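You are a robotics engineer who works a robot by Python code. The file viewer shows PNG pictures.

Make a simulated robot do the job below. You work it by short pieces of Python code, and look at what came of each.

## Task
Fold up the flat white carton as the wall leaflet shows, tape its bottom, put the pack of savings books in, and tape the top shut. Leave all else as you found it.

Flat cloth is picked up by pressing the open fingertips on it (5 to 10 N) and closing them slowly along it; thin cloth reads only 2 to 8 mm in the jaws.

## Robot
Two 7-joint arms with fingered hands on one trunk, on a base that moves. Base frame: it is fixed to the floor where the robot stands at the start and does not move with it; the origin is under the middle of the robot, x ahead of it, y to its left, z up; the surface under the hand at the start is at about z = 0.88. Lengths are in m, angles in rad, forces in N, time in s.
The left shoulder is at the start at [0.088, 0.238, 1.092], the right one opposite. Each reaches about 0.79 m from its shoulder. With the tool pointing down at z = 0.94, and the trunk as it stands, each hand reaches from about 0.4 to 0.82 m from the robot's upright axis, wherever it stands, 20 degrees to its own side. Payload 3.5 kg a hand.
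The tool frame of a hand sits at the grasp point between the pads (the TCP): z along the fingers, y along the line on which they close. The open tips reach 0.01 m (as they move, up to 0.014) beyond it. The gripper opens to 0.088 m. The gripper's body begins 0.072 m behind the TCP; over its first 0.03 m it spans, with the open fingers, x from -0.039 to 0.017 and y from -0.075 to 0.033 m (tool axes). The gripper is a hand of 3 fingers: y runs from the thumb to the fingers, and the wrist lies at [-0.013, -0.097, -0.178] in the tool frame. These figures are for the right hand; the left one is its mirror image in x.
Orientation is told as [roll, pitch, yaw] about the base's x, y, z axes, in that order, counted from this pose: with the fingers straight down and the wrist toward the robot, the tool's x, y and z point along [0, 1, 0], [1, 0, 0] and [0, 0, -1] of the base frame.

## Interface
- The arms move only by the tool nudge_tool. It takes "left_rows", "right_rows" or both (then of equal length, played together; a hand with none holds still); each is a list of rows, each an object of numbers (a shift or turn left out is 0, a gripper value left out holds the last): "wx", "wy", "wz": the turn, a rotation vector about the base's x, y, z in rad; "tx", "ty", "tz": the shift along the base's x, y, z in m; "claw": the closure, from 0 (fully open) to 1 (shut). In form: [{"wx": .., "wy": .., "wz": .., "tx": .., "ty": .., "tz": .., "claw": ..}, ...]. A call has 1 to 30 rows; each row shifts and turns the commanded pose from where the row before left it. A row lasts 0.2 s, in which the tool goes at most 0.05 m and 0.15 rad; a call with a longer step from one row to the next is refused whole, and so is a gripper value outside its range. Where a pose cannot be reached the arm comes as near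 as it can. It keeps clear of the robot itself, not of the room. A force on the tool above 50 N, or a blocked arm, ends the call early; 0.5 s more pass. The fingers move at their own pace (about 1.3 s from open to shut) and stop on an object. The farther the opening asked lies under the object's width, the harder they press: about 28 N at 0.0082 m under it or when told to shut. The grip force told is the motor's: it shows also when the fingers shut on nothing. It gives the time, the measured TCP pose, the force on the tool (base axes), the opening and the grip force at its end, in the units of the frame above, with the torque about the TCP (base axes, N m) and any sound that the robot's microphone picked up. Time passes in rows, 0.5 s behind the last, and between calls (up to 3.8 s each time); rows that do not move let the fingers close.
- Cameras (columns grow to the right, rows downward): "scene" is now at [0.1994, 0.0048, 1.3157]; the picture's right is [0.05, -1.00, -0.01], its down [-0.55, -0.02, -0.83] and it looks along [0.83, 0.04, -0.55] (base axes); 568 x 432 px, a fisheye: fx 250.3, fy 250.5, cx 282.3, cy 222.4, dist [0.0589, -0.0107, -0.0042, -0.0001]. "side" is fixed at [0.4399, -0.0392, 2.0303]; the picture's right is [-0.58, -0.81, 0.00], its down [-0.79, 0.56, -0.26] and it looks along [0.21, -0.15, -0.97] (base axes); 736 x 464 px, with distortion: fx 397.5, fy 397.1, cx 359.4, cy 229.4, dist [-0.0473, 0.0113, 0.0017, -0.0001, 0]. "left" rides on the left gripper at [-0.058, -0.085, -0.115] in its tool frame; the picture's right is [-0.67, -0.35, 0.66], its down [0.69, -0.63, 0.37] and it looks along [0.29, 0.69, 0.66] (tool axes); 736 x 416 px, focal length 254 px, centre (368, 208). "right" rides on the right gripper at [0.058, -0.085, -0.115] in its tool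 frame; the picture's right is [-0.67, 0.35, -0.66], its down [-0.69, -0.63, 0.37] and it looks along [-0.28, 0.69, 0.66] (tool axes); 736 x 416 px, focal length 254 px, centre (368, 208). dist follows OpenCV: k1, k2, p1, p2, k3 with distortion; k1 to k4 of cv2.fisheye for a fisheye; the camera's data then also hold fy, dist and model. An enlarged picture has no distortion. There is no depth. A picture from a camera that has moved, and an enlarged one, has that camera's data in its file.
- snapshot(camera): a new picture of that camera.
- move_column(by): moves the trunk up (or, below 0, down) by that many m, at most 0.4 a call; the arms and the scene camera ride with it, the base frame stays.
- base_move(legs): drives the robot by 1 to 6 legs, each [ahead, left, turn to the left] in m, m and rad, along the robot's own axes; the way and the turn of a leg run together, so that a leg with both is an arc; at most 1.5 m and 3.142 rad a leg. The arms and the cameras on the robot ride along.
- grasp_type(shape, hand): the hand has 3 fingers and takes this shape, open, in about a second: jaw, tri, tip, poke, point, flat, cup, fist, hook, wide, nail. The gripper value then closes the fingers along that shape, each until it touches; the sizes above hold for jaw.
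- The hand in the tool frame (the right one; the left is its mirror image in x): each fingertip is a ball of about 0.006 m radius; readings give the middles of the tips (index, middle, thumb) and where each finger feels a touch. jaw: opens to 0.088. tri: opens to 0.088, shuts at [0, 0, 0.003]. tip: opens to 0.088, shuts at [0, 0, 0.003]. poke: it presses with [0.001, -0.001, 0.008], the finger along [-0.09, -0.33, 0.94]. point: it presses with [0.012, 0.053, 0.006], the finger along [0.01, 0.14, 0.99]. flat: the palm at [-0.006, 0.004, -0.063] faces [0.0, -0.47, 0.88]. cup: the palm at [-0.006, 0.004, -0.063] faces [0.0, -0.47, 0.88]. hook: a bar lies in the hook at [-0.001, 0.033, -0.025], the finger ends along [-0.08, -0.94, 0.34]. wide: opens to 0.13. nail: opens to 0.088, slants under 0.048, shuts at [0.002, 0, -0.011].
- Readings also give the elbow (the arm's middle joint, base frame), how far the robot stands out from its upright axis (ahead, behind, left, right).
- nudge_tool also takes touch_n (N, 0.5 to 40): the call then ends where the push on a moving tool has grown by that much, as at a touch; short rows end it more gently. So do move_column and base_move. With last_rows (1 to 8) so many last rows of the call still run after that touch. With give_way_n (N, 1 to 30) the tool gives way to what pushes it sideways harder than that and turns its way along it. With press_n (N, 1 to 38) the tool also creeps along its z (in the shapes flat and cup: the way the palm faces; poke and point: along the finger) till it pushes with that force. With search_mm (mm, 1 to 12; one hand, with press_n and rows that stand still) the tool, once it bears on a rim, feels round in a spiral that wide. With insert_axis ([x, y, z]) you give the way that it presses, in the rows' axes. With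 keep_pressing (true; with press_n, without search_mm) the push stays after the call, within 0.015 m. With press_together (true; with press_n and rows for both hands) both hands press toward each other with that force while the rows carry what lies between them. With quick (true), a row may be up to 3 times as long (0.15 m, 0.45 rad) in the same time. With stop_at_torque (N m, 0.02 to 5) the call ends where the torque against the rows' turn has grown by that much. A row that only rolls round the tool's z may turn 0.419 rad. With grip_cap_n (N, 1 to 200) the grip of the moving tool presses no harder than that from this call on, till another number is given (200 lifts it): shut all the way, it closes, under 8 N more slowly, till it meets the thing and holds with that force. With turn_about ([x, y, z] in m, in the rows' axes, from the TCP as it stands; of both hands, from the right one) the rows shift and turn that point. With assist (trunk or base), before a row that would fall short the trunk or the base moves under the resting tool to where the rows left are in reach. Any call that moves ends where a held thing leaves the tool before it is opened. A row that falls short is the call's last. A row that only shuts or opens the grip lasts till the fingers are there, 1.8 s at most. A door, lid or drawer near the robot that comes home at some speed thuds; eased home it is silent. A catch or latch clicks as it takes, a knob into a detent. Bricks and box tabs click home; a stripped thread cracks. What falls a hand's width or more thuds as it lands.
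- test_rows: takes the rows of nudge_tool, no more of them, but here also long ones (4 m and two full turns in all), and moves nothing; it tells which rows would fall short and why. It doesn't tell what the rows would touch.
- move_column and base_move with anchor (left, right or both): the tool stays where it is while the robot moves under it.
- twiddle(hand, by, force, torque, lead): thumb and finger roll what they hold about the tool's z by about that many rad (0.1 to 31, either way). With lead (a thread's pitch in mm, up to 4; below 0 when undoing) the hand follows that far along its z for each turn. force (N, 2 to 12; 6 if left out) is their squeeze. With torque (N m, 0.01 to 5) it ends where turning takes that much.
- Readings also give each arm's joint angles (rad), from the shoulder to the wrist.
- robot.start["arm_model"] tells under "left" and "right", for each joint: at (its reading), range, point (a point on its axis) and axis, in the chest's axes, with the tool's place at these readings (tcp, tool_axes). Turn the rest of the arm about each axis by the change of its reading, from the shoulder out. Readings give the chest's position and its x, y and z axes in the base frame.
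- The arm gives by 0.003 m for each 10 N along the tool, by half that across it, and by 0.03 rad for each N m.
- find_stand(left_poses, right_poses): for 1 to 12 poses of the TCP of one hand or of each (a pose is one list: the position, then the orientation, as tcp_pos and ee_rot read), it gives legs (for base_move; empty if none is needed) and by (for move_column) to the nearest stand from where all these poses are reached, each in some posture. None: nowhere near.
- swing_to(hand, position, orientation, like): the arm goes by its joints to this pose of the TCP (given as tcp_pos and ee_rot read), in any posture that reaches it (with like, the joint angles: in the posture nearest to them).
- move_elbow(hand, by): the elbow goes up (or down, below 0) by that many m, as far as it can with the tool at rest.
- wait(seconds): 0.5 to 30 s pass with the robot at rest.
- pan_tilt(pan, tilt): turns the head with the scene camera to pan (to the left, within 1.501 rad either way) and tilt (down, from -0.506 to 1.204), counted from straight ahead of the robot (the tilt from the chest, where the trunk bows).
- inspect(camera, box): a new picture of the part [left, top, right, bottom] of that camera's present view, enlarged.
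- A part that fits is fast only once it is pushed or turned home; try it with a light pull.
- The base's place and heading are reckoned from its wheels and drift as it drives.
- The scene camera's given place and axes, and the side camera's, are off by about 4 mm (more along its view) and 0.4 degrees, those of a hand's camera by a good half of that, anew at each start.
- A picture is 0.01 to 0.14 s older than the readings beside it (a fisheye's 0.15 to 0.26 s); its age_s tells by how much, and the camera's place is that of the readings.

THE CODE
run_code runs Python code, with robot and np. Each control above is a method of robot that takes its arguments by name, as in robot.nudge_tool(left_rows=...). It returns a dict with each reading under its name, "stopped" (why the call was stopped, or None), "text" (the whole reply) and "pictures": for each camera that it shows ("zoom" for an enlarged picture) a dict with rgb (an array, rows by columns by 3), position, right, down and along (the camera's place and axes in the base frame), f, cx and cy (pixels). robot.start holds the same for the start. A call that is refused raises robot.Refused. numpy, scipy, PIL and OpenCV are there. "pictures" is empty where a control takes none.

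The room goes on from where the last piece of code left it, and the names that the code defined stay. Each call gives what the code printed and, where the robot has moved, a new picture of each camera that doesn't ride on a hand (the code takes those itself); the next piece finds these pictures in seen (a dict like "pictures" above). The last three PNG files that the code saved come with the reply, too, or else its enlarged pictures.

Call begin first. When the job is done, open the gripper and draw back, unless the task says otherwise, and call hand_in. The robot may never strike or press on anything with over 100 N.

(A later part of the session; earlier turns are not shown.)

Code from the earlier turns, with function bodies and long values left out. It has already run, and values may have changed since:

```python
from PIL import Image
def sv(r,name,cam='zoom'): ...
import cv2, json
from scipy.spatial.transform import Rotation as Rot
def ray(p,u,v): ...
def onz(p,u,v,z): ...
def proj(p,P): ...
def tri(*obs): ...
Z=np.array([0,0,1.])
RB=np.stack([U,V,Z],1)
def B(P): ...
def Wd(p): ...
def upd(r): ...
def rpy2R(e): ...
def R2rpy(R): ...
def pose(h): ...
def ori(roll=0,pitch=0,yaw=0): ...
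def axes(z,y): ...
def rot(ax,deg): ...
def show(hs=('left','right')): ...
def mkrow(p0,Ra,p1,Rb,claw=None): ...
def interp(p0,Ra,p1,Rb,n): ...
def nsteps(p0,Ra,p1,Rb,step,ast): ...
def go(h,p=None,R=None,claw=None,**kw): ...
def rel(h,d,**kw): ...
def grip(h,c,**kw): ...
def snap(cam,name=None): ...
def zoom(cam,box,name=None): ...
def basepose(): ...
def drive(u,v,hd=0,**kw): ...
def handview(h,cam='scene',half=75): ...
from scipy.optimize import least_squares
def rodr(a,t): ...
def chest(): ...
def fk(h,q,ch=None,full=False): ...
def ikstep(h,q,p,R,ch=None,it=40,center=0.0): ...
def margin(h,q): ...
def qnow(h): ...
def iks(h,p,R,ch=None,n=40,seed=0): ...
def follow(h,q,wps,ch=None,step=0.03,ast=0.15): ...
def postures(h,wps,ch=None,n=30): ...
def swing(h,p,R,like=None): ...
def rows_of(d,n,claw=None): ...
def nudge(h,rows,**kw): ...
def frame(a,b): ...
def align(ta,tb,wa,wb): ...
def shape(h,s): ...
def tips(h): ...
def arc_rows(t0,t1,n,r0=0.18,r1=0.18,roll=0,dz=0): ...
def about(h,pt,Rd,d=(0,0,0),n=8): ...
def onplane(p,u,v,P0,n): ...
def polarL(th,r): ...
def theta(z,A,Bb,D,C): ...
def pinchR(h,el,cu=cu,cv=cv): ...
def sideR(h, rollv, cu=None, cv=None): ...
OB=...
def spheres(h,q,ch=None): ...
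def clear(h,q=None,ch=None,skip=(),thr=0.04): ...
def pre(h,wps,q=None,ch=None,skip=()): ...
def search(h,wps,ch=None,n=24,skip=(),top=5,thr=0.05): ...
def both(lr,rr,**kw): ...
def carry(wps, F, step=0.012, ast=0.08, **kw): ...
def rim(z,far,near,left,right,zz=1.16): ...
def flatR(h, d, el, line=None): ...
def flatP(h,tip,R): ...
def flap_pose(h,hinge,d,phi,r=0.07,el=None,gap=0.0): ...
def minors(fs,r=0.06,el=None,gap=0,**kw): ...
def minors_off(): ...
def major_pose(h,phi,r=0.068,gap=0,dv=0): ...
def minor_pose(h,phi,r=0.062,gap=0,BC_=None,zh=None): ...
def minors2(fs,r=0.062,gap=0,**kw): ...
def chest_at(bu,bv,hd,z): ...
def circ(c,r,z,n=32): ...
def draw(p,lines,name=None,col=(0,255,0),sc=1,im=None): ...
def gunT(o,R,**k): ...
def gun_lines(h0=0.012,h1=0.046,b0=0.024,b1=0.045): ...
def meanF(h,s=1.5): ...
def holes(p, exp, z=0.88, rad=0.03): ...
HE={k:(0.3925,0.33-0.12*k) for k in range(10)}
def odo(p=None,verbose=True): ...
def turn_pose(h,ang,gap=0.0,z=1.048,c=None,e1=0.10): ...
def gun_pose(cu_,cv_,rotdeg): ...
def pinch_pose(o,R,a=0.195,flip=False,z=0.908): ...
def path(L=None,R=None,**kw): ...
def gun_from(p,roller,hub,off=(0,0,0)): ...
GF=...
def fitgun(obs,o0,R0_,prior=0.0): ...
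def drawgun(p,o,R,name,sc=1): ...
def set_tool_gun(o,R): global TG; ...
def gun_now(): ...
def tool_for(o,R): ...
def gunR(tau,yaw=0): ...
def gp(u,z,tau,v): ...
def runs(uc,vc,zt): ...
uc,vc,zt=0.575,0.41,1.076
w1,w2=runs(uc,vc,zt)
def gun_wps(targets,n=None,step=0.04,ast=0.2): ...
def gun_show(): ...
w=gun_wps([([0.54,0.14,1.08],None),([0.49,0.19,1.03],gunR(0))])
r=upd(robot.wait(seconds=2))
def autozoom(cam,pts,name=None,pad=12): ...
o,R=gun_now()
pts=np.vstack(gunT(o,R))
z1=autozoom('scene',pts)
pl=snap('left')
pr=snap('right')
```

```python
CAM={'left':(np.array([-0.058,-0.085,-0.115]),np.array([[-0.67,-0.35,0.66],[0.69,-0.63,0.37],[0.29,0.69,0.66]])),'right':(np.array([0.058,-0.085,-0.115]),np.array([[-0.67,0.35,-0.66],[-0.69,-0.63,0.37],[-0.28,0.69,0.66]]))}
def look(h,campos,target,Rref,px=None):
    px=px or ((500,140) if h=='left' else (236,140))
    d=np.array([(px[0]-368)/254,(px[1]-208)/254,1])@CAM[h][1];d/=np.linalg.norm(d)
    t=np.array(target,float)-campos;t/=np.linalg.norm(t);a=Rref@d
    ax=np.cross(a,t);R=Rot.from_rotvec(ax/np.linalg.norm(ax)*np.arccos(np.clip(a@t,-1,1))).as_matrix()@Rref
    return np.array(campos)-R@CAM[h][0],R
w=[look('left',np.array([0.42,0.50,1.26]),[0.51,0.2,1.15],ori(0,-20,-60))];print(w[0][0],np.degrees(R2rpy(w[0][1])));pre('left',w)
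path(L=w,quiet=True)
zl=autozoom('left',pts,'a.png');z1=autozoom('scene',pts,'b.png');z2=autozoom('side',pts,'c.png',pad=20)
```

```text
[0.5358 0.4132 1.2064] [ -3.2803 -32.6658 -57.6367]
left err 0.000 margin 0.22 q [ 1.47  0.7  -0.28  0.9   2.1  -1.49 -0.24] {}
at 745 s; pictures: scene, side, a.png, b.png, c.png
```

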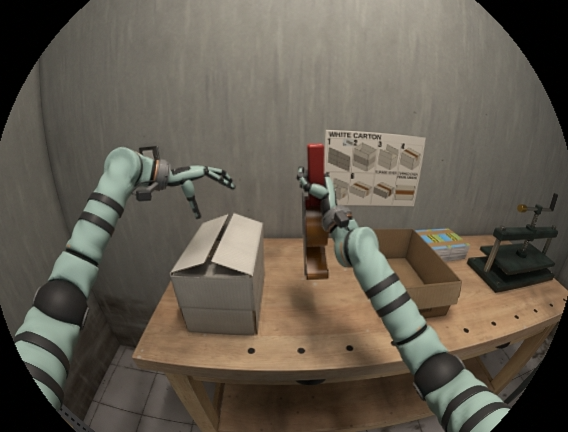

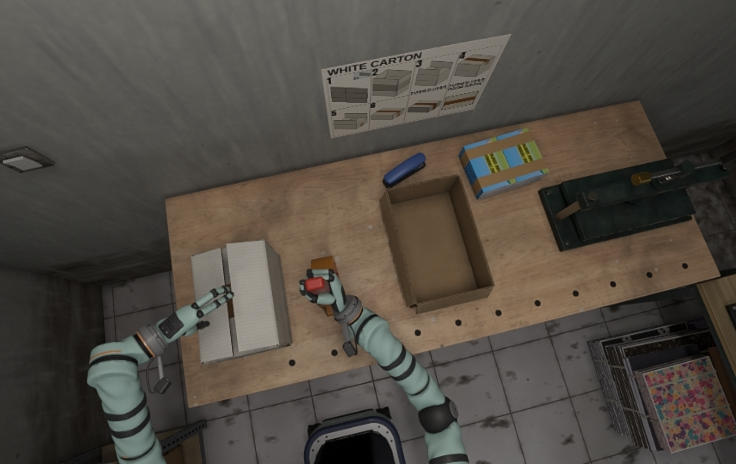

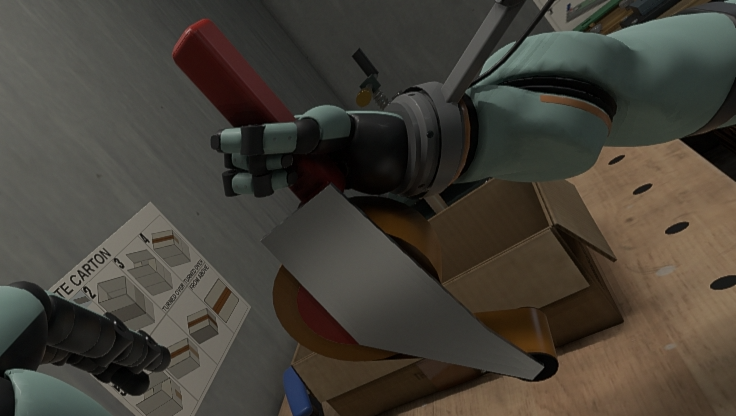

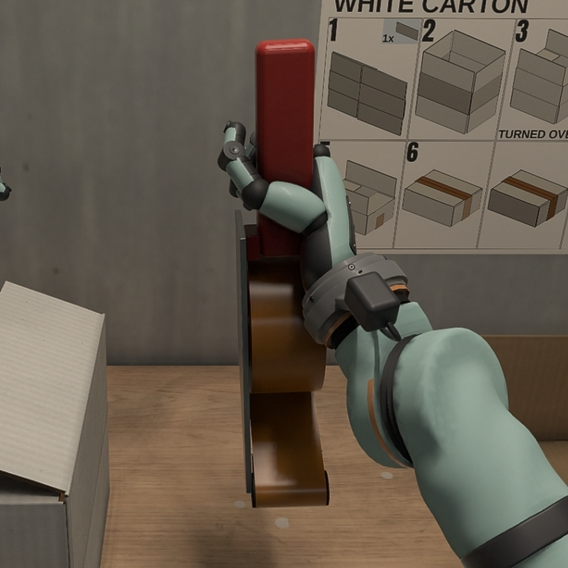

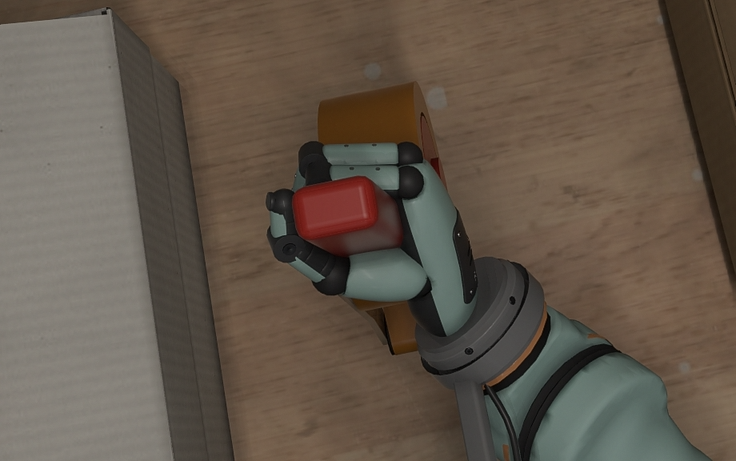

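```python
GF['plate_lead']=[0.181,0.019,0.0285];GF['plate_trail']=[0.181,0.073,0.0285]
oo,RR=fitgun([(zl,'plate_lead',(331,184)),(zl,'plate_trail',(262,239)),(zl,'roller_bot',(540,366)),(zl,'hend',(190,36),0.4),(z1,'roller_bot',(254,488)),(z1,'roller_top',(327,488)),(z1,[0.295,0.027,0],(285,41),0.7),(z1,'plate_lead',(237,211)),(z2,'hend',(333,206),0.7)],*gun_now())
set_tool_gun(oo,RR);gun_show()
drawgun(zl,oo,RR,'a.png');drawgun(z1,oo,RR,'b.png');drawgun(z2,oo,RR,'c.png');
```

```text
resid mm [ 7.9  6.6  2.8  3.9  4.5  1.7  2.1 14.   2.4]
gun in tool [-0.1382 -0.136  -0.1233] 
 [[ 0.788 -0.614 -0.038]
 [ 0.535  0.714 -0.452]
 [ 0.305  0.336  0.891]]
gun roller [0.4906 0.1819 1.0419] tau -1.0 c [-0.033  0.998 -0.048]
at 745 s; pictures: a.png, b.png, c.png
```

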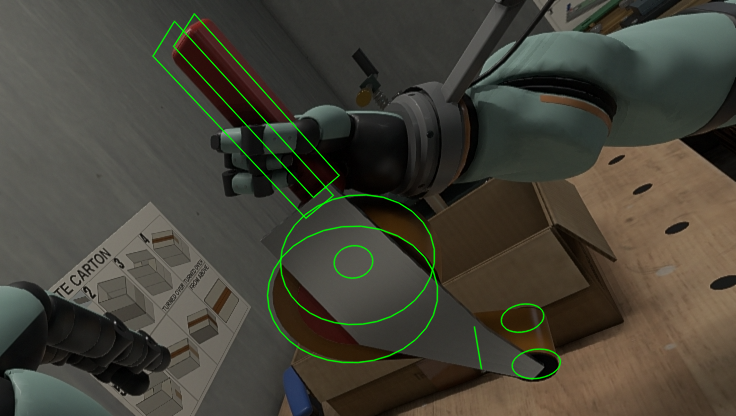

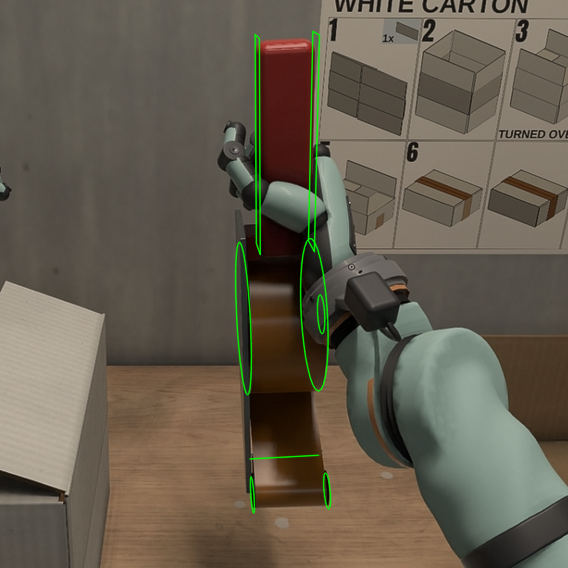

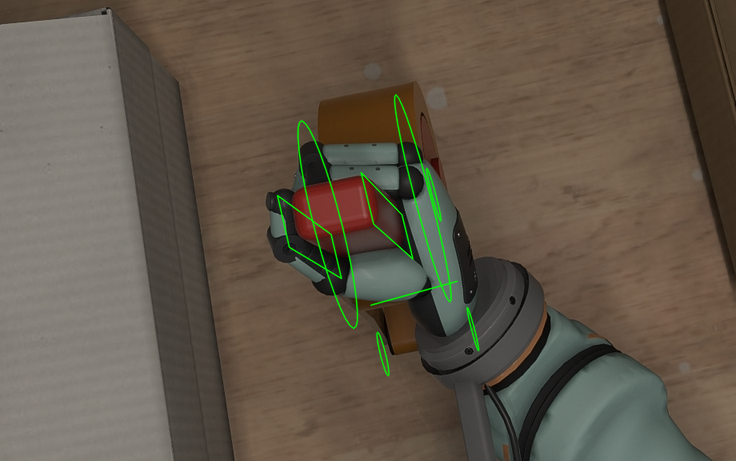

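```python
T={}
for n,o in [('roller_bot',[(zl,540,366),(z1,254,488)]),('plate_lead',[(zl,331,184),(z1,237,211)]),('hend',[(zl,192,30),(z1,285,43)]),('hend2',[(z2,333,206),(z1,285,43)]),('roller_top',[(zl,530,318),(z1,327,488)])]:
    X_,e=tri(*o);T[n]=B(X_);print(n,T[n],e)
print(np.linalg.norm(T['roller_bot']-T['plate_lead']),np.linalg.norm(T['hend']-(T['roller_bot']+T['roller_top'])/2))
print([onplane(zl,*uv,T['plate_lead'],np.array([0,1.,0])) for uv in [(331,184),(262,239),(540,366),(357,344),(545,367),(532,380)]])
print('side dirs',[B(onz(z2,*uv,1.17)) for uv in [(320,100),(416,82)]],[B(onz(z2,*uv,1.335)) for uv in [(300,190),(362,177)]])
pl=snap('left');print('left cam holes');odo(pl);print('scene');odo();
```

```text
roller_bot [0.49   0.2074 1.0418] [0.0036, 0.0036]
plate_lead [0.5114 0.2231 1.2242] [0.0107, 0.0107]
hend [0.5212 0.1976 1.3303] [0.002, 0.002]
hend2 [0.527  0.1931 1.331 ] [0.0044, 0.0044]
roller_top [0.4884 0.1577 1.0441] [0.0028, 0.0028]
0.18436800556219626 0.2895656084207176
[array([0.5083, 0.2231, 1.2139]), array([0.5612, 0.2231, 1.2146]), array([0.4846, 0.2231, 1.0498]), array([0.5614, 0.2231, 1.1169]), array([0.4829, 0.2231, 1.048 ]), array([0.4926, 0.2231, 1.0419])]
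side dirs [array([0.6031, 0.1978, 1.17  ]), array([0.6012, 0.1498, 1.17  ])] [array([0.5349, 0.1998, 1.335 ]), array([0.5344, 0.175 , 1.335 ])]
left cam holes
{3: [0.0022, 0.0026], 4: [0.0047, 0.0023], 5: [0.0079, 0.0023]}
scene
{0: [0.0047, 0.0091], 1: [0.0074, 0.008], 2: [0.0094, 0.0081], 5: [0.0178, 0.0085], 6: [0.0203, 0.0109], 7: [0.0218, 0.0112]}
at 745 s; pictures: none, as the robot has not moved
```

```python
CAL=[]
def cal_shots(cam):
    p=snap(cam);H,W_=p['rgb'].shape[:2];out=[p]
    CAL.append((cam,p));return p
def wall_ortho(p,u0=0.962,v0=0.10,v1=-0.55,z0=1.50,z1=1.02,res=0.001):
    vs=np.arange(v0,v1,-res);zs=np.arange(z0,z1,-res);VV,ZZ=np.meshgrid(vs,zs)
    P=np.stack([np.full(VV.size,u0),VV.ravel(),ZZ.ravel()],1)@RB.T
    uv=proj(p,P).astype(np.float32).reshape(*VV.shape,2)
    return cv2.remap(p['rgb'],uv[...,0],uv[...,1],cv2.INTER_CUBIC)
# gun out of the way of the views: back over the front of the lane, low
path(R=gun_wps([([0.45,0.02,1.06],None)]),step=0.03,quiet=True);print(clear('right'))
for pan,tilt in [(0,0.3),(-0.6,0.2),(0.35,0.6),(-0.3,0.9),(-0.9,0.6)]:
    upd(robot.pan_tilt(pan=pan,tilt=tilt));upd(robot.wait(seconds=0.5));cal_shots('scene')
upd(robot.pan_tilt(pan=0,tilt=0.4))
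ims=[wall_ortho(CAL[0][1]),wall_ortho(zoom('side',[310,25,520,145]))]
Image.fromarray(np.hstack(ims)).save('a.png')
LP=[]
for cp,tg,Rr,px in [([0.30,0.36,1.22],[0.42,0.15,0.88],ori(0,10,-40),(480,200)),([0.25,0.40,1.15],[0.42,0.2,0.88],ori(0,0,-90),(450,120)),([0.33,0.42,1.25],[0.40,0.2,0.88],ori(0,20,-10),(600,250)),([0.40,0.40,1.28],[0.96,-0.2,1.25],ori(0,-40,-30),(480,150)),([0.36,0.42,1.25],[0.96,-0.2,1.25],ori(-40,-30,-30),(560,260)),([0.30,0.42,1.25],[0.6,0.0,1.0],ori(0,-20,-60),(450,180))]:
    w=look('left',np.array(cp),tg,Rr,px);print(w[0],np.degrees(R2rpy(w[1])).round());pre('left',[w]);LP.append(w)
```

```text
{}
[0.393  0.3242 1.1022] [ -9.  -3. -44.]
left err 0.000 margin 0.82 q [ 1.35  0.82 -0.64  1.69  1.89 -1.62  0.81] {}
[0.3781 0.3743 1.0679] [ 27.   4. -64.]
left err 0.000 margin 0.51 q [ 1.25  0.9  -0.67  2.01  1.63 -1.73  0.45] {}
[0.4197 0.4235 1.1244] [-21.  -2.  -7.]
left err 0.000 margin 0.74 q [ 1.29  1.08 -0.61  1.77  1.79 -1.58  1.37] {}
[0.5475 0.3563 1.2673] [ -4. -49. -36.]
left err 0.000 margin 0.93 q [ 1.35  0.66 -0.3   1.36  1.37 -0.94  0.25] {}
[0.5105 0.3875 1.2609] [-67. -54.  21.]
left err 0.000 margin 0.82 q [ 0.99  0.47 -0.02  1.7   0.93 -0.67  0.75] {}
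[0.4221 0.3496 1.1871] [  3. -26. -57.]
left err 0.000 margin 0.80 q [ 1.25  0.83 -0.36  1.71  1.81 -1.41  0.35] {}
at 759 s; pictures: scene, side, a.png
```

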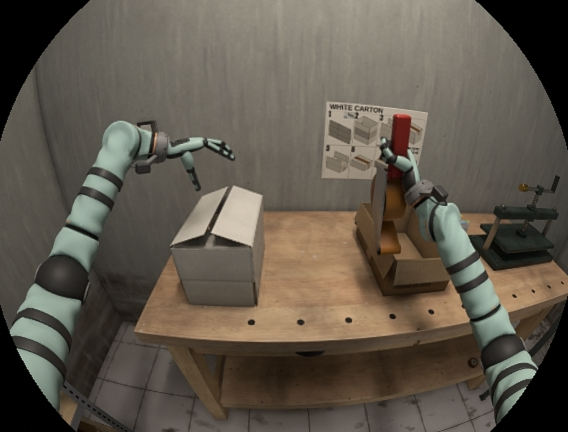

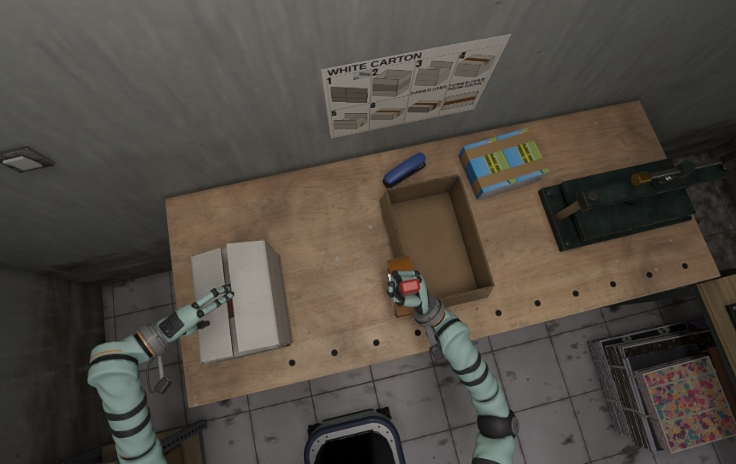

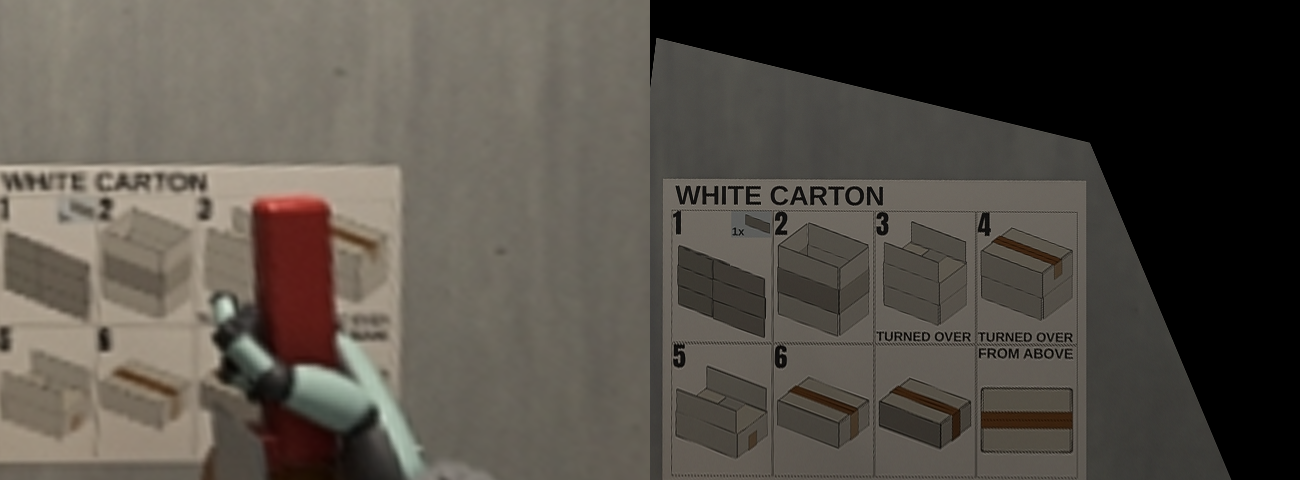

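```python
for p,R in LP:
    p=p.copy();p[2]=max(p[2],1.185);go('left',p,R,quiet=True);upd(robot.wait(seconds=0.5));cal_shots('left')
SL=zoom('side',[310,25,520,145]);SH=zoom('side',[270,260,700,380]);
UW=0.99
def ortho_g(p):
    o=wall_ortho(p,UW,0.15,-0.40,1.36,0.94).astype(np.float32).mean(2);o=cv2.GaussianBlur(o,(0,0),2.0);return o-cv2.GaussianBlur(o,(0,0),12)
ref=ortho_g(SL);Image.fromarray(wall_ortho(SL,UW,0.15,-0.40,1.36,0.94)).save('a.png')
TPL={'L%d'%i:c for i,c in enumerate([(115,140),(215,135),(120,280),(225,275),(320,150),(410,170),(420,260),(120,345),(400,345)])}
OBS=[]
for ci,(cam,p) in enumerate(CAL+[('side',SL),('side',SH)]):
    n=0
    if cam!='side' or p is SH:
        for k,xy in holes(p,HE).items():
            if k<8: OBS.append((ci,'H%d'%k,proj(p,Wd([*xy,0.88]))[0]));n+=1
    m=0
    if p is not SH and (Wd([UW,-0.1,1.15])-p['position'])@p['along']>0.2:
        g=ortho_g(p)
        for k,(x,y) in TPL.items():
            t=ref[y-30:y+31,x-35:x+36];s=g[y-55:y+56,x-60:x+61]
            c=cv2.matchTemplate(s,t,cv2.TM_CCOEFF_NORMED);_,mx,_,(i,j)=cv2.minMaxLoc(c)
            if mx>0.8 and 0<i<c.shape[1]-1 and 0<j<c.shape[0]-1:
                di=(c[j,i-1]-c[j,i+1])/(2*(c[j,i-1]-2*mx+c[j,i+1]));dj=(c[j-1,i]-c[j+1,i])/(2*(c[j-1,i]-2*mx+c[j+1,i]))
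                OBS.append((ci,k,proj(p,Wd([UW,0.15-0.001*(x-25+i+di),1.36-0.001*(y-25+j+dj)]))[0]));m+=1
    print(ci,cam,n,m)
PICS=CAL+[('side',SL),('side',SH)]
def corr(p,x):
    A=np.stack([p['right'],p['down'],p['along']],1);u_,_,vt=np.linalg.svd(A);A=u_@vt;q=dict(p);q['position']=p['position']+A@x[:3];A2=A@Rot.from_rotvec(x[3:]).as_matrix()
    q['right'],q['down'],q['along']=A2.T;return q
LM=sorted({o[1] for o in OBS});CI={'scene':0,'left':1,'side':2}
X0={k:(np.array([*HE[int(k[1:])],0.88]) if k[0]=='H' else np.array([UW,0.15-0.001*TPL[k][0],1.36-0.001*TPL[k][1]])) for k in LM}
RAYS=[]
for ci,k,uv in OBS:
    p=PICS[ci][1];o,d=ray(p,*uv);A=np.stack([p['right'],p['down'],p['along']],1);RAYS.append((A,A.T@d,o))
def res(x):
    out=[]
    for (ci,k,uv),(A,dc,o) in zip(OBS,RAYS):
        e=x[6*CI[PICS[ci][0]]:][:6];P=Wd(X0[k]+x[18+3*LM.index(k):][:3])
        d=A@Rot.from_rotvec(e[3:]).apply(dc);v=P-(o+A@e[:3]);out+=list(np.cross(v/np.linalg.norm(v),d)/0.0015)
    for c,(st,sr) in enumerate([(0.004,0.007),(0.0025,0.004),(0.02,0.03)]): out+=list(x[6*c:6*c+3]/st)+list(x[6*c+3:6*c+6]/sr)
    for i,k in enumerate(LM):
        if k[0]=='H': out.append(x[18+3*i+2]/0.0007)
    return np.array(out)
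s=least_squares(res,np.zeros(18+3*len(LM)),loss='soft_l1')
print('rms',np.sqrt(np.mean(s.fun[:3*len(OBS)]**2)*3)*0.0015,len(OBS))
for c,i in CI.items(): print(c,(s.x[6*i:6*i+3]*1000).round(1),np.degrees(s.x[6*i+3:6*i+6]).round(2))
for i,k in enumerate(LM): print(k,X0[k]+s.x[18+3*i:][:3])
```

```text
0 scene 7 0
1 scene 7 0
2 scene 5 0
3 scene 7 0
4 scene 5 0
5 left 7 0
6 left 4 0
7 left 3 0
8 left 0 0
9 left 0 0
10 left 7 0
11 side 0 9
12 side 8 0
rms 0.007835182426270541 69
scene [ 1.3  2.6 -3.6] [-0.4   0.4  -0.17]
left [-1.1 -1.2  0.5] [0.13 0.09 0.2 ]
side [ 8.1 -4.  -6.7] [-0.22 -0.71 -0.81]
H0 [0.3872 0.3326 0.8797]
H1 [0.389  0.2126 0.8799]
H2 [0.3908 0.093  0.8802]
H3 [ 0.393  -0.0269  0.8804]
H4 [ 0.3949 -0.145   0.8806]
H5 [ 0.3947 -0.2711  0.8788]
H6 [ 0.3973 -0.3879  0.8796]
H7 [ 0.401  -0.5043  0.8801]
L0 [1.0794 0.0307 1.0982]
L1 [ 0.9621 -0.0474  1.2721]
L2 [0.9956 0.0387 1.0761]
L3 [ 0.9421 -0.0491  1.1723]
L4 [ 1.0671 -0.1982  1.108 ]
L5 [ 1.0104 -0.2614  1.1705]
L6 [ 1.1936 -0.3935  0.7792]
L7 [0.8729 0.0572 1.23  ]
L8 [ 1.089  -0.2998  0.8499]
at 774 s; pictures: scene, side, a.png
```

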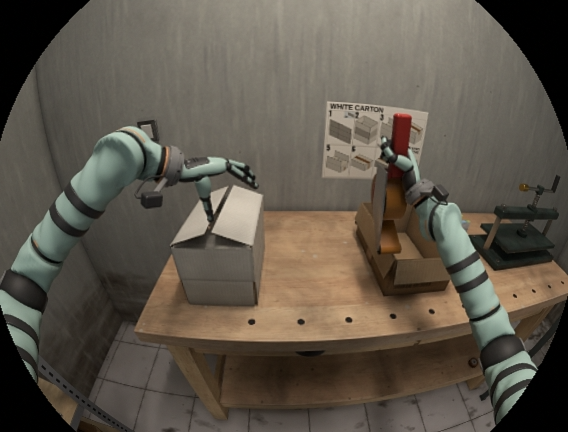

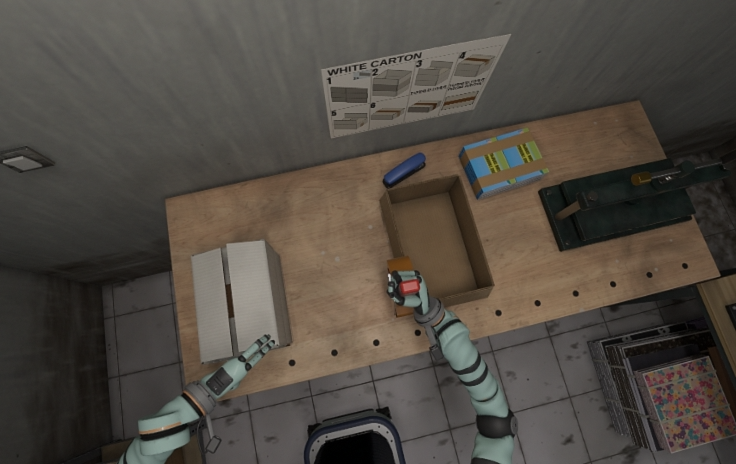

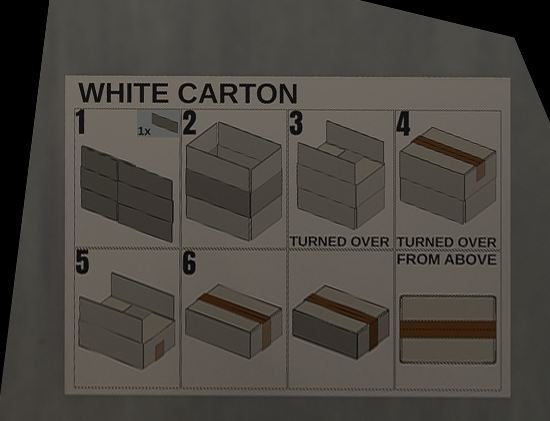

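```python
UW=0.955
def ortho_g(p,s=2.5):
    o=wall_ortho(p,UW,0.20,-0.40,1.42,0.96).astype(np.float32).mean(2);o=cv2.GaussianBlur(o,(0,0),s);return o-cv2.GaussianBlur(o,(0,0),12)
ref=ortho_g(SL,3.5)
Image.fromarray(np.hstack([wall_ortho(p,UW,0.20,-0.40,1.42,0.96) for p in (SL,PICS[0][1],PICS[8][1])])).save('a.png')
TPL={'L%d'%i:c for i,c in enumerate([(160,135),(260,130),(165,270),(265,270),(360,145),(460,170),(470,260),(170,330),(460,340),(260,200),(160,210)])}
OBS=[]
for ci,(cam,p) in enumerate(PICS):
    n=0;m=0
    if p is not SL:
        for k,xy in holes(p,HE).items():
            if k<8: OBS.append((ci,'H%d'%k,proj(p,Wd([*xy,0.88]))[0]));n+=1
    if p is not SH and (Wd([UW,-0.1,1.15])-p['position'])@p['along']>0.2:
        g=ref if p is SL else ortho_g(p,2.0)
        for k,(x,y) in TPL.items():
            t=ref[y-35:y+36,x-40:x+41];s_=g[y-70:y+71,x-80:x+81]
            c=cv2.matchTemplate(s_,t,cv2.TM_CCOEFF_NORMED);_,mx,_,(i,j)=cv2.minMaxLoc(c)
            if mx>0.8 and 0<i<c.shape[1]-1 and 0<j<c.shape[0]-1:
                di=(c[j,i-1]-c[j,i+1])/(2*(c[j,i-1]-2*mx+c[j,i+1]));dj=(c[j-1,i]-c[j+1,i])/(2*(c[j-1,i]-2*mx+c[j+1,i]))
                OBS.append((ci,k,proj(p,Wd([UW,0.20-0.001*(x-40+i+di),1.42-0.001*(y-35+j+dj)]))[0]));m+=1
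    print(ci,cam,n,m,end='; ')
for it in range(3):
    cnt={}
    for o in OBS: cnt[o[1]]=cnt.get(o[1],0)+1
    OBS=[o for o in OBS if cnt[o[1]]>=3]
    LM=sorted({o[1] for o in OBS})
    X0={k:(np.array([*HE[int(k[1:])],0.88]) if k[0]=='H' else np.array([UW,0.20-0.001*TPL[k][0],1.42-0.001*TPL[k][1]])) for k in LM}
    RAYS=[]
    for ci,k,uv in OBS:
        p=PICS[ci][1];o,d=ray(p,*uv);A=np.stack([p['right'],p['down'],p['along']],1);RAYS.append((A,A.T@d,o))
    s=least_squares(res,np.zeros(18+3*len(LM)),loss='soft_l1')
    e=np.linalg.norm(s.fun[:3*len(OBS)].reshape(-1,3),axis=1)*0.0015;print('\nrms',np.sqrt(np.mean(e**2)),len(OBS))
    OBS=[o for o,x in zip(OBS,e) if x<0.006]
for c,i in CI.items(): print(c,(s.x[6*i:6*i+3]*1000).round(1),np.degrees(s.x[6*i+3:6*i+6]).round(2))
LMX={k:X0[k]+s.x[18+3*i:][:3] for i,k in enumerate(LM)}
for k in LM: print(k,LMX[k])
```

```text
0 scene 7 7; 1 scene 7 8; 2 scene 5 8; 3 scene 7 2; 4 scene 5 8; 5 left 7 11; 6 left 4 4; 7 left 3 2; 8 left 0 11; 9 left 0 11; 10 left 7 4; 11 side 0 11; 12 side 8 0; 
rms 0.0065623464066732005 147

rms 0.0008616503611479264 140

rms 0.0008616503611479264 140
scene [ 0.3  3.6 -4.2] [-0.32  0.51 -0.2 ]
left [-0.7 -1.8 -0.4] [-0.04  0.02  0.1 ]
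side [-3.1 -0.2 -3.8] [-0.09 -0.29 -1.19]
H0 [0.3866 0.3325 0.8799]
H1 [0.3886 0.2125 0.88  ]
H2 [0.3907 0.0928 0.8802]
H3 [ 0.3932 -0.0273  0.8802]
H4 [ 0.3952 -0.1461  0.8802]
H5 [ 0.3975 -0.2673  0.88  ]
H6 [ 0.3998 -0.3872  0.88  ]
H7 [ 0.4017 -0.5063  0.8799]
L0 [0.9588 0.054  1.2834]
L1 [ 0.9606 -0.0465  1.2889]
L10 [0.9585 0.0539 1.2084]
L2 [0.9587 0.049  1.1482]
L3 [ 0.9605 -0.0515  1.1486]
L4 [ 0.962  -0.1468  1.2746]
L5 [ 0.9639 -0.247   1.2499]
L6 [ 0.9636 -0.2563  1.1603]
L7 [0.9587 0.0445 1.0882]
L8 [ 0.9625 -0.2467  1.0805]
L9 [ 0.9602 -0.046   1.2191]
at 774 s; pictures: a.png
```

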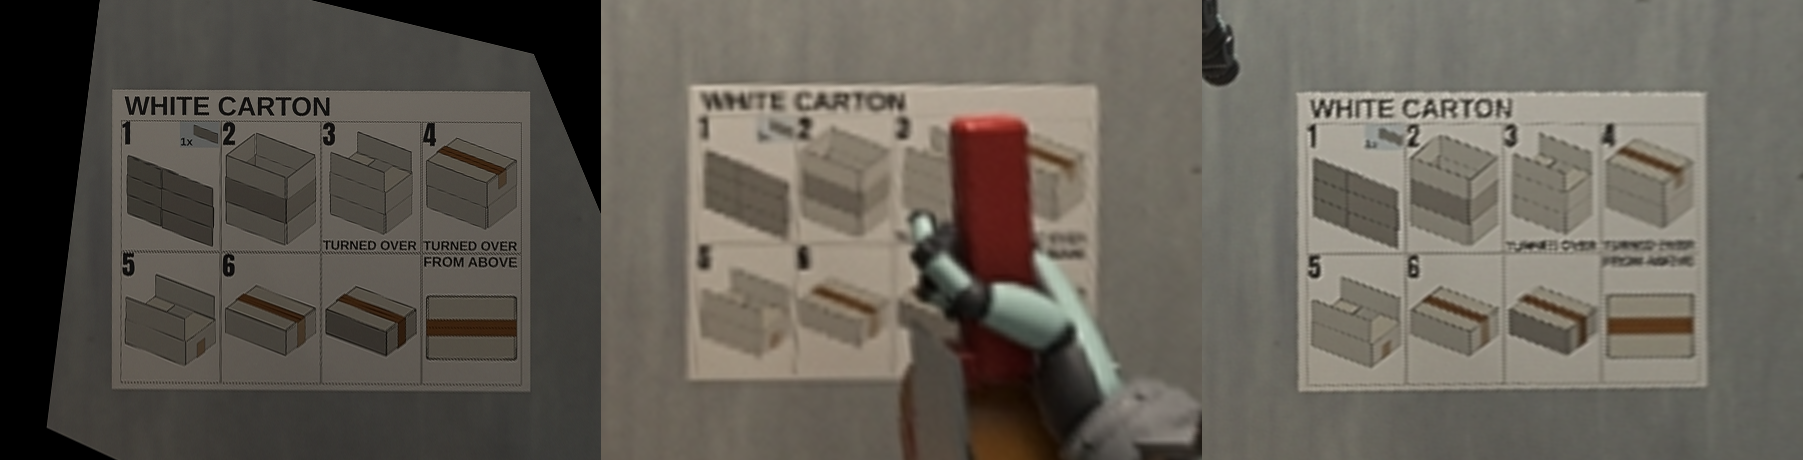

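```python
CX={c:s.x[6*i:6*i+6].copy() for c,i in CI.items()};CX['right']=np.zeros(6)
HREF={k:LMX['H%d'%k][:2] for k in range(8)};DRIFT=[np.eye(3),np.zeros(3)]
SOFF=np.zeros(3)
def fix(cam,p):
    q=corr(p,CX[cam])
    if cam=='side':
        Rw=RB@DRIFT[0]@RB.T;q['position']=Rw@q['position']+Wd(DRIFT[1])
        for k in ('right','down','along'): q[k]=Rw@q[k]
    return q
def snap(cam,name=None):
    p=robot.snapshot(camera=cam)['pictures'][cam]
    if name: Image.fromarray(p['rgb']).save(name)
    return fix(cam,p)
def zoom(cam,box,name=None):
    p=robot.inspect(camera=cam,box=[int(x) for x in box])['pictures']['zoom']
    if name: Image.fromarray(p['rgb']).save(name)
    return fix(cam,p)
def reloc():
    p=snap('scene');H=holes(p,{k:(DRIFT[0]@[*HREF[k],0]+DRIFT[1])[:2] for k in HREF})
    ks=[k for k in H if abs(HREF[k][1]-basepose()[1])<0.62]
    if len(ks)<3: print('reloc: too few holes',ks);return
    A=np.array([HREF[k] for k in ks]);Bm=np.array([H[k] for k in ks])
    f=lambda x:(A@rot(Z,x[2])[:2,:2].T+x[:2]-Bm).ravel()/0.001
    q=least_squares(f,np.zeros(3),loss='soft_l1');DRIFT[0]=rot(Z,q.x[2]);DRIFT[1]=np.array([*q.x[:2],0])
    print('reloc',ks,'shift at work place',(DRIFT[0]@[0.55,0.3,0]+DRIFT[1]-[0.55,0.3,0])[:2],'deg %.2f'%q.x[2],'max res %.1f mm'%np.abs(q.fun).max())
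reloc()
path(R=gun_wps([([0.49,0.19,1.04],gunR(0))]),step=0.03,quiet=True)
path(L=[look('left',np.array([0.42,0.50,1.26]),[0.51,0.2,1.15],ori(0,-20,-60))],quiet=True)
upd(robot.pan_tilt(pan=0,tilt=0.3));upd(robot.wait(seconds=0.5))
pts=np.vstack(gunT(*gun_now()))
zl=autozoom('left',pts,'a.png');z1=autozoom('scene',pts,'b.png');z2=autozoom('side',pts,'c.png',pad=20)
```

```text
reloc [0, 1, 2, 3, 4] shift at work place [ 0.0005 -0.0006] deg -0.11 max res 0.4 mm
at 781 s; pictures: scene, side, a.png, b.png, c.png
```

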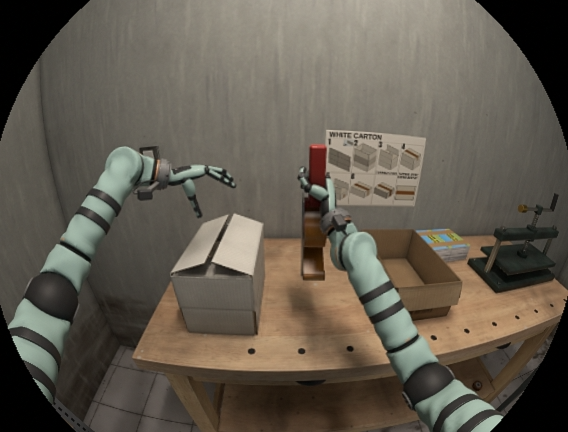

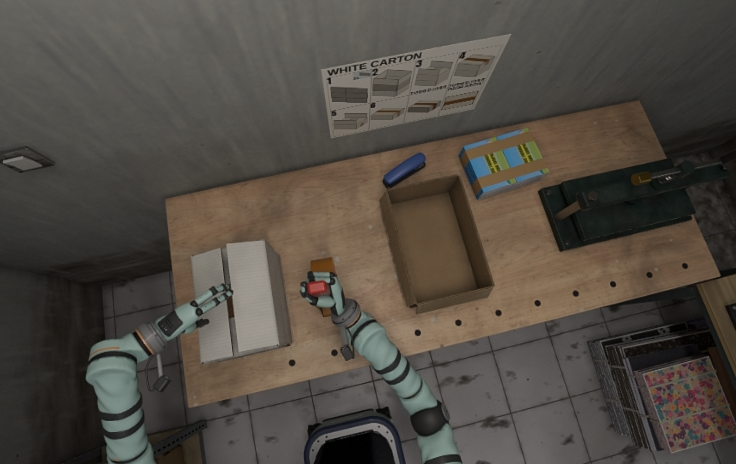

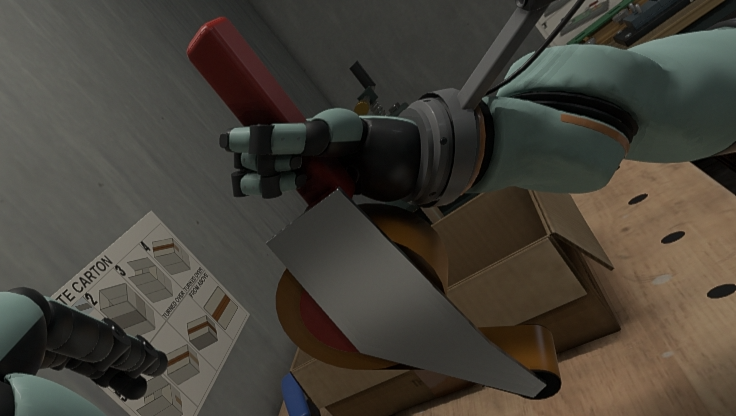

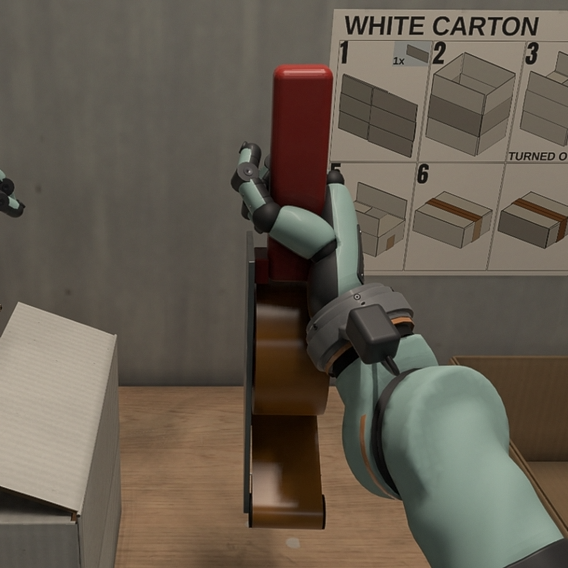

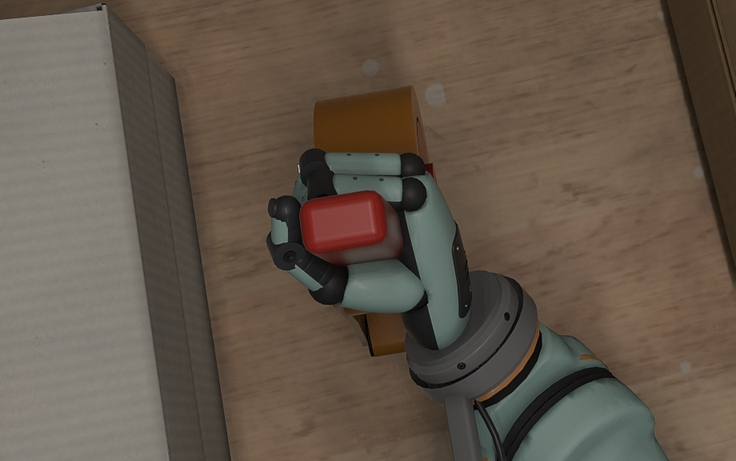

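```python
oo,RR=fitgun([(zl,'plate_lead',(339,188)),(zl,'plate_trail',(267,244)),(zl,'roller_bot',(543,385)),(zl,'hend',(205,32),0.3),(z1,'roller_bot',(250,511)),(z1,'roller_top',(324,511)),(z1,[0.294,0.030,0],(303,68),0.5),(z1,'plate_trail',(247,232),0.7),(z2,'hend',(342,220),0.7),(z2,[0.115,0.112,0.024],(314,103)),(z2,[0.115,0.112,-0.024],(411,86))],*gun_now())
set_tool_gun(oo,RR);gun_show()
drawgun(zl,oo,RR,'a.png');drawgun(z1,oo,RR,'b.png');drawgun(z2,oo,RR,'c.png');
```

```text
resid mm [0.6 1.1 2.1 0.8 0.5 0.7 0.3 0.8 1.  1.2 1.1]
gun in tool [-0.1467 -0.1329 -0.1319] 
 [[ 0.801 -0.594 -0.072]
 [ 0.506  0.738 -0.447]
 [ 0.318  0.321  0.892]]
gun roller [0.4919 0.1839 1.0319] tau 1.3 c [ 0.029  0.999 -0.026]
at 781 s; pictures: a.png, b.png, c.png
```

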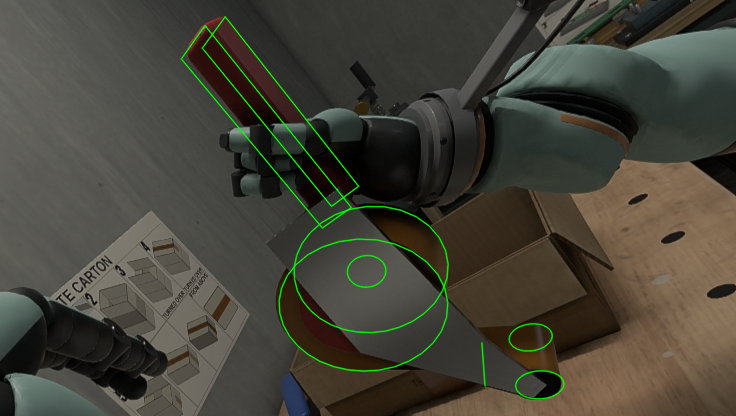

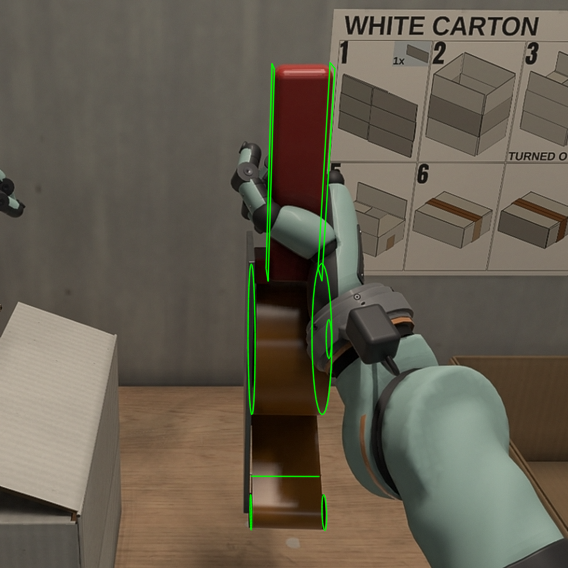

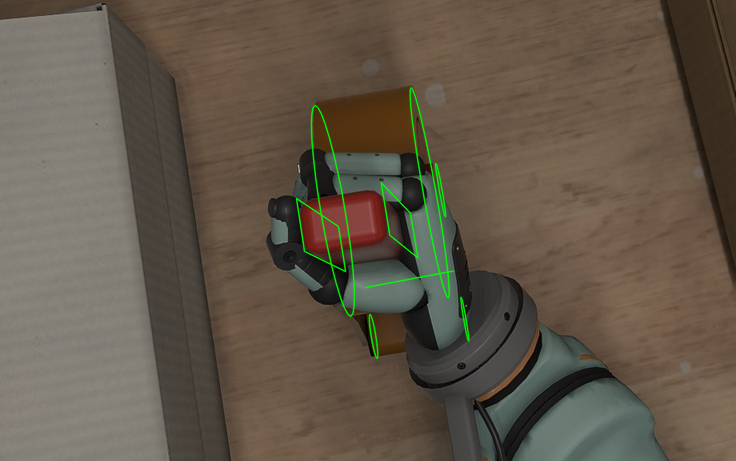

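```python
import inspect as _insp
show()
```

```text
left p [0.5373 0.4112 1.2071] rpy [ -3.5 -32.6 -57.8] F [ 0.2 -0.1 -0.5] M [-0.03  0.02 -0.02] w 0.0878 g 0.0 elb [0.21 0.61 1.17]
right p [0.5412 0.2362 1.2586] rpy [111.  -32.4 -32.5] F [-0.3 -0.5 -3.9] M [ 0.22 -0.03 -0.05] w 0.0 g 0.1 elb [0.19 0.01 1.01]
  >> left_mean force: [-0.19, -0.07, 0.21] | right_mean force: [-0.39, -0.17, -4.15] | right_touch: [[0.0043, -0.0122, -0.0391], [-0.0085, -0.0132, -0.04], [0.0107, -0.018, -0.0415]] | stops so far: 1, the hardest at 53 N
at 781 s; pictures: none, as the robot has not moved
```

```python
ps=snap('scene','s_scene.png'); pd=snap('side','s_side.png'); pl=snap('left','s_left.png')
print(gun_now()); gun_show()
print(basepose())
```

```text
(array([0.4919, 0.1839, 1.0319]), array([[-0.0231,  0.9993,  0.0293],
       [ 0.027 , -0.0287,  0.9992],
       [ 0.9994,  0.0239, -0.0263]]))
gun roller [0.4919 0.1839 1.0319] tau 1.3 c [ 0.029  0.999 -0.026]
(np.float64(-0.13921008063746307), np.float64(0.25823610020465965), np.float64(0.004953752446729798))
at 781 s; pictures: s_scene.png, s_side.png, s_left.png
```

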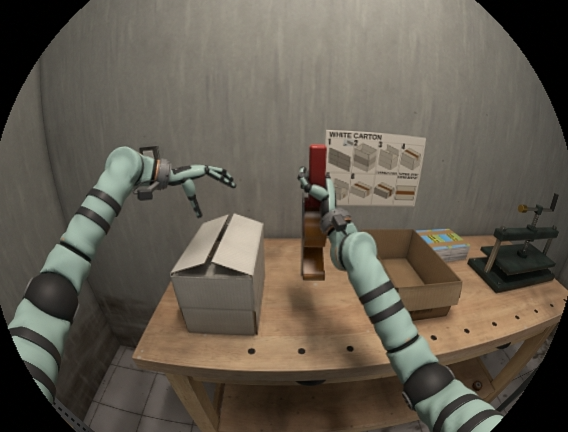

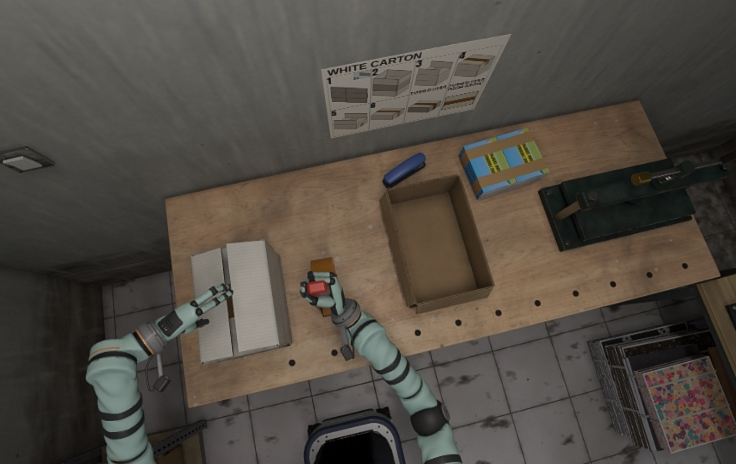

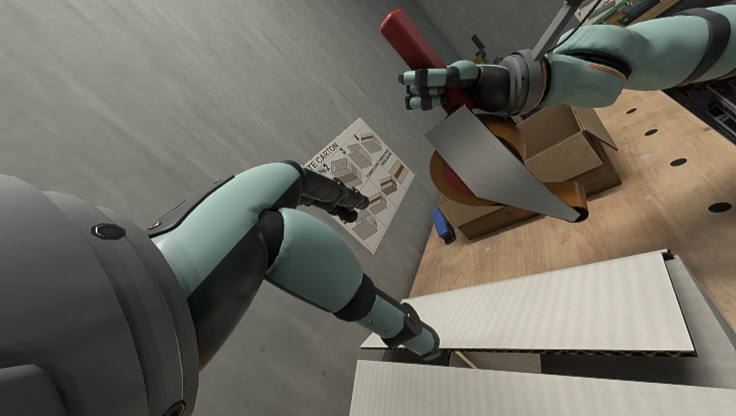

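```python
z=zoom('scene',[322,125,428,210],'leaf.png')
z=zoom('left',[410,90,610,240],'gunz.png')
print(OB, GF)
```

```text
{'bench': ([0.34, -0.96, 0.83], [0.96, 0.62, 0.88]), 'brown': ([0.44, -0.27, 0.88], [0.8, -0.015, 0.995]), 'wall': ([0.965, -2, 0], [1.2, 2, 3]), 'shelf': ([-1, 0.92, 0], [0.22, 1.4, 2]), 'gun': ([0.79, 0.07, 0.88], [0.915, 0.385, 0.94]), 'pack': ([0.73, -0.53, 0.88], [0.91, -0.3, 0.945]), 'press': ([0.5, -1.0, 0.88], [0.8, -0.5, 1.15]), 'white': ([0.44399999999999995, 0.31699999999999995, 0.88], [0.706, 0.503, 1.078])} {'roller_top': [0, 0, -0.0255], 'roller_bot': [0, 0, 0.0255], 'hub': [0.105, 0.06, -0.03], 'plate_lead': [0.181, 0.019, 0.0285], 'plate_trail': [0.181, 0.073, 0.0285], 'hend': [0.295, 0.0345, -0.0005], 'blade_top': [0.0115, 0.026, -0.0245], 'blade_bot': [0.0115, 0.026, 0.0245], 'hend_top': [0.292, 0.0345, -0.0165]}
at 781 s; pictures: leaf.png, gunz.png
```

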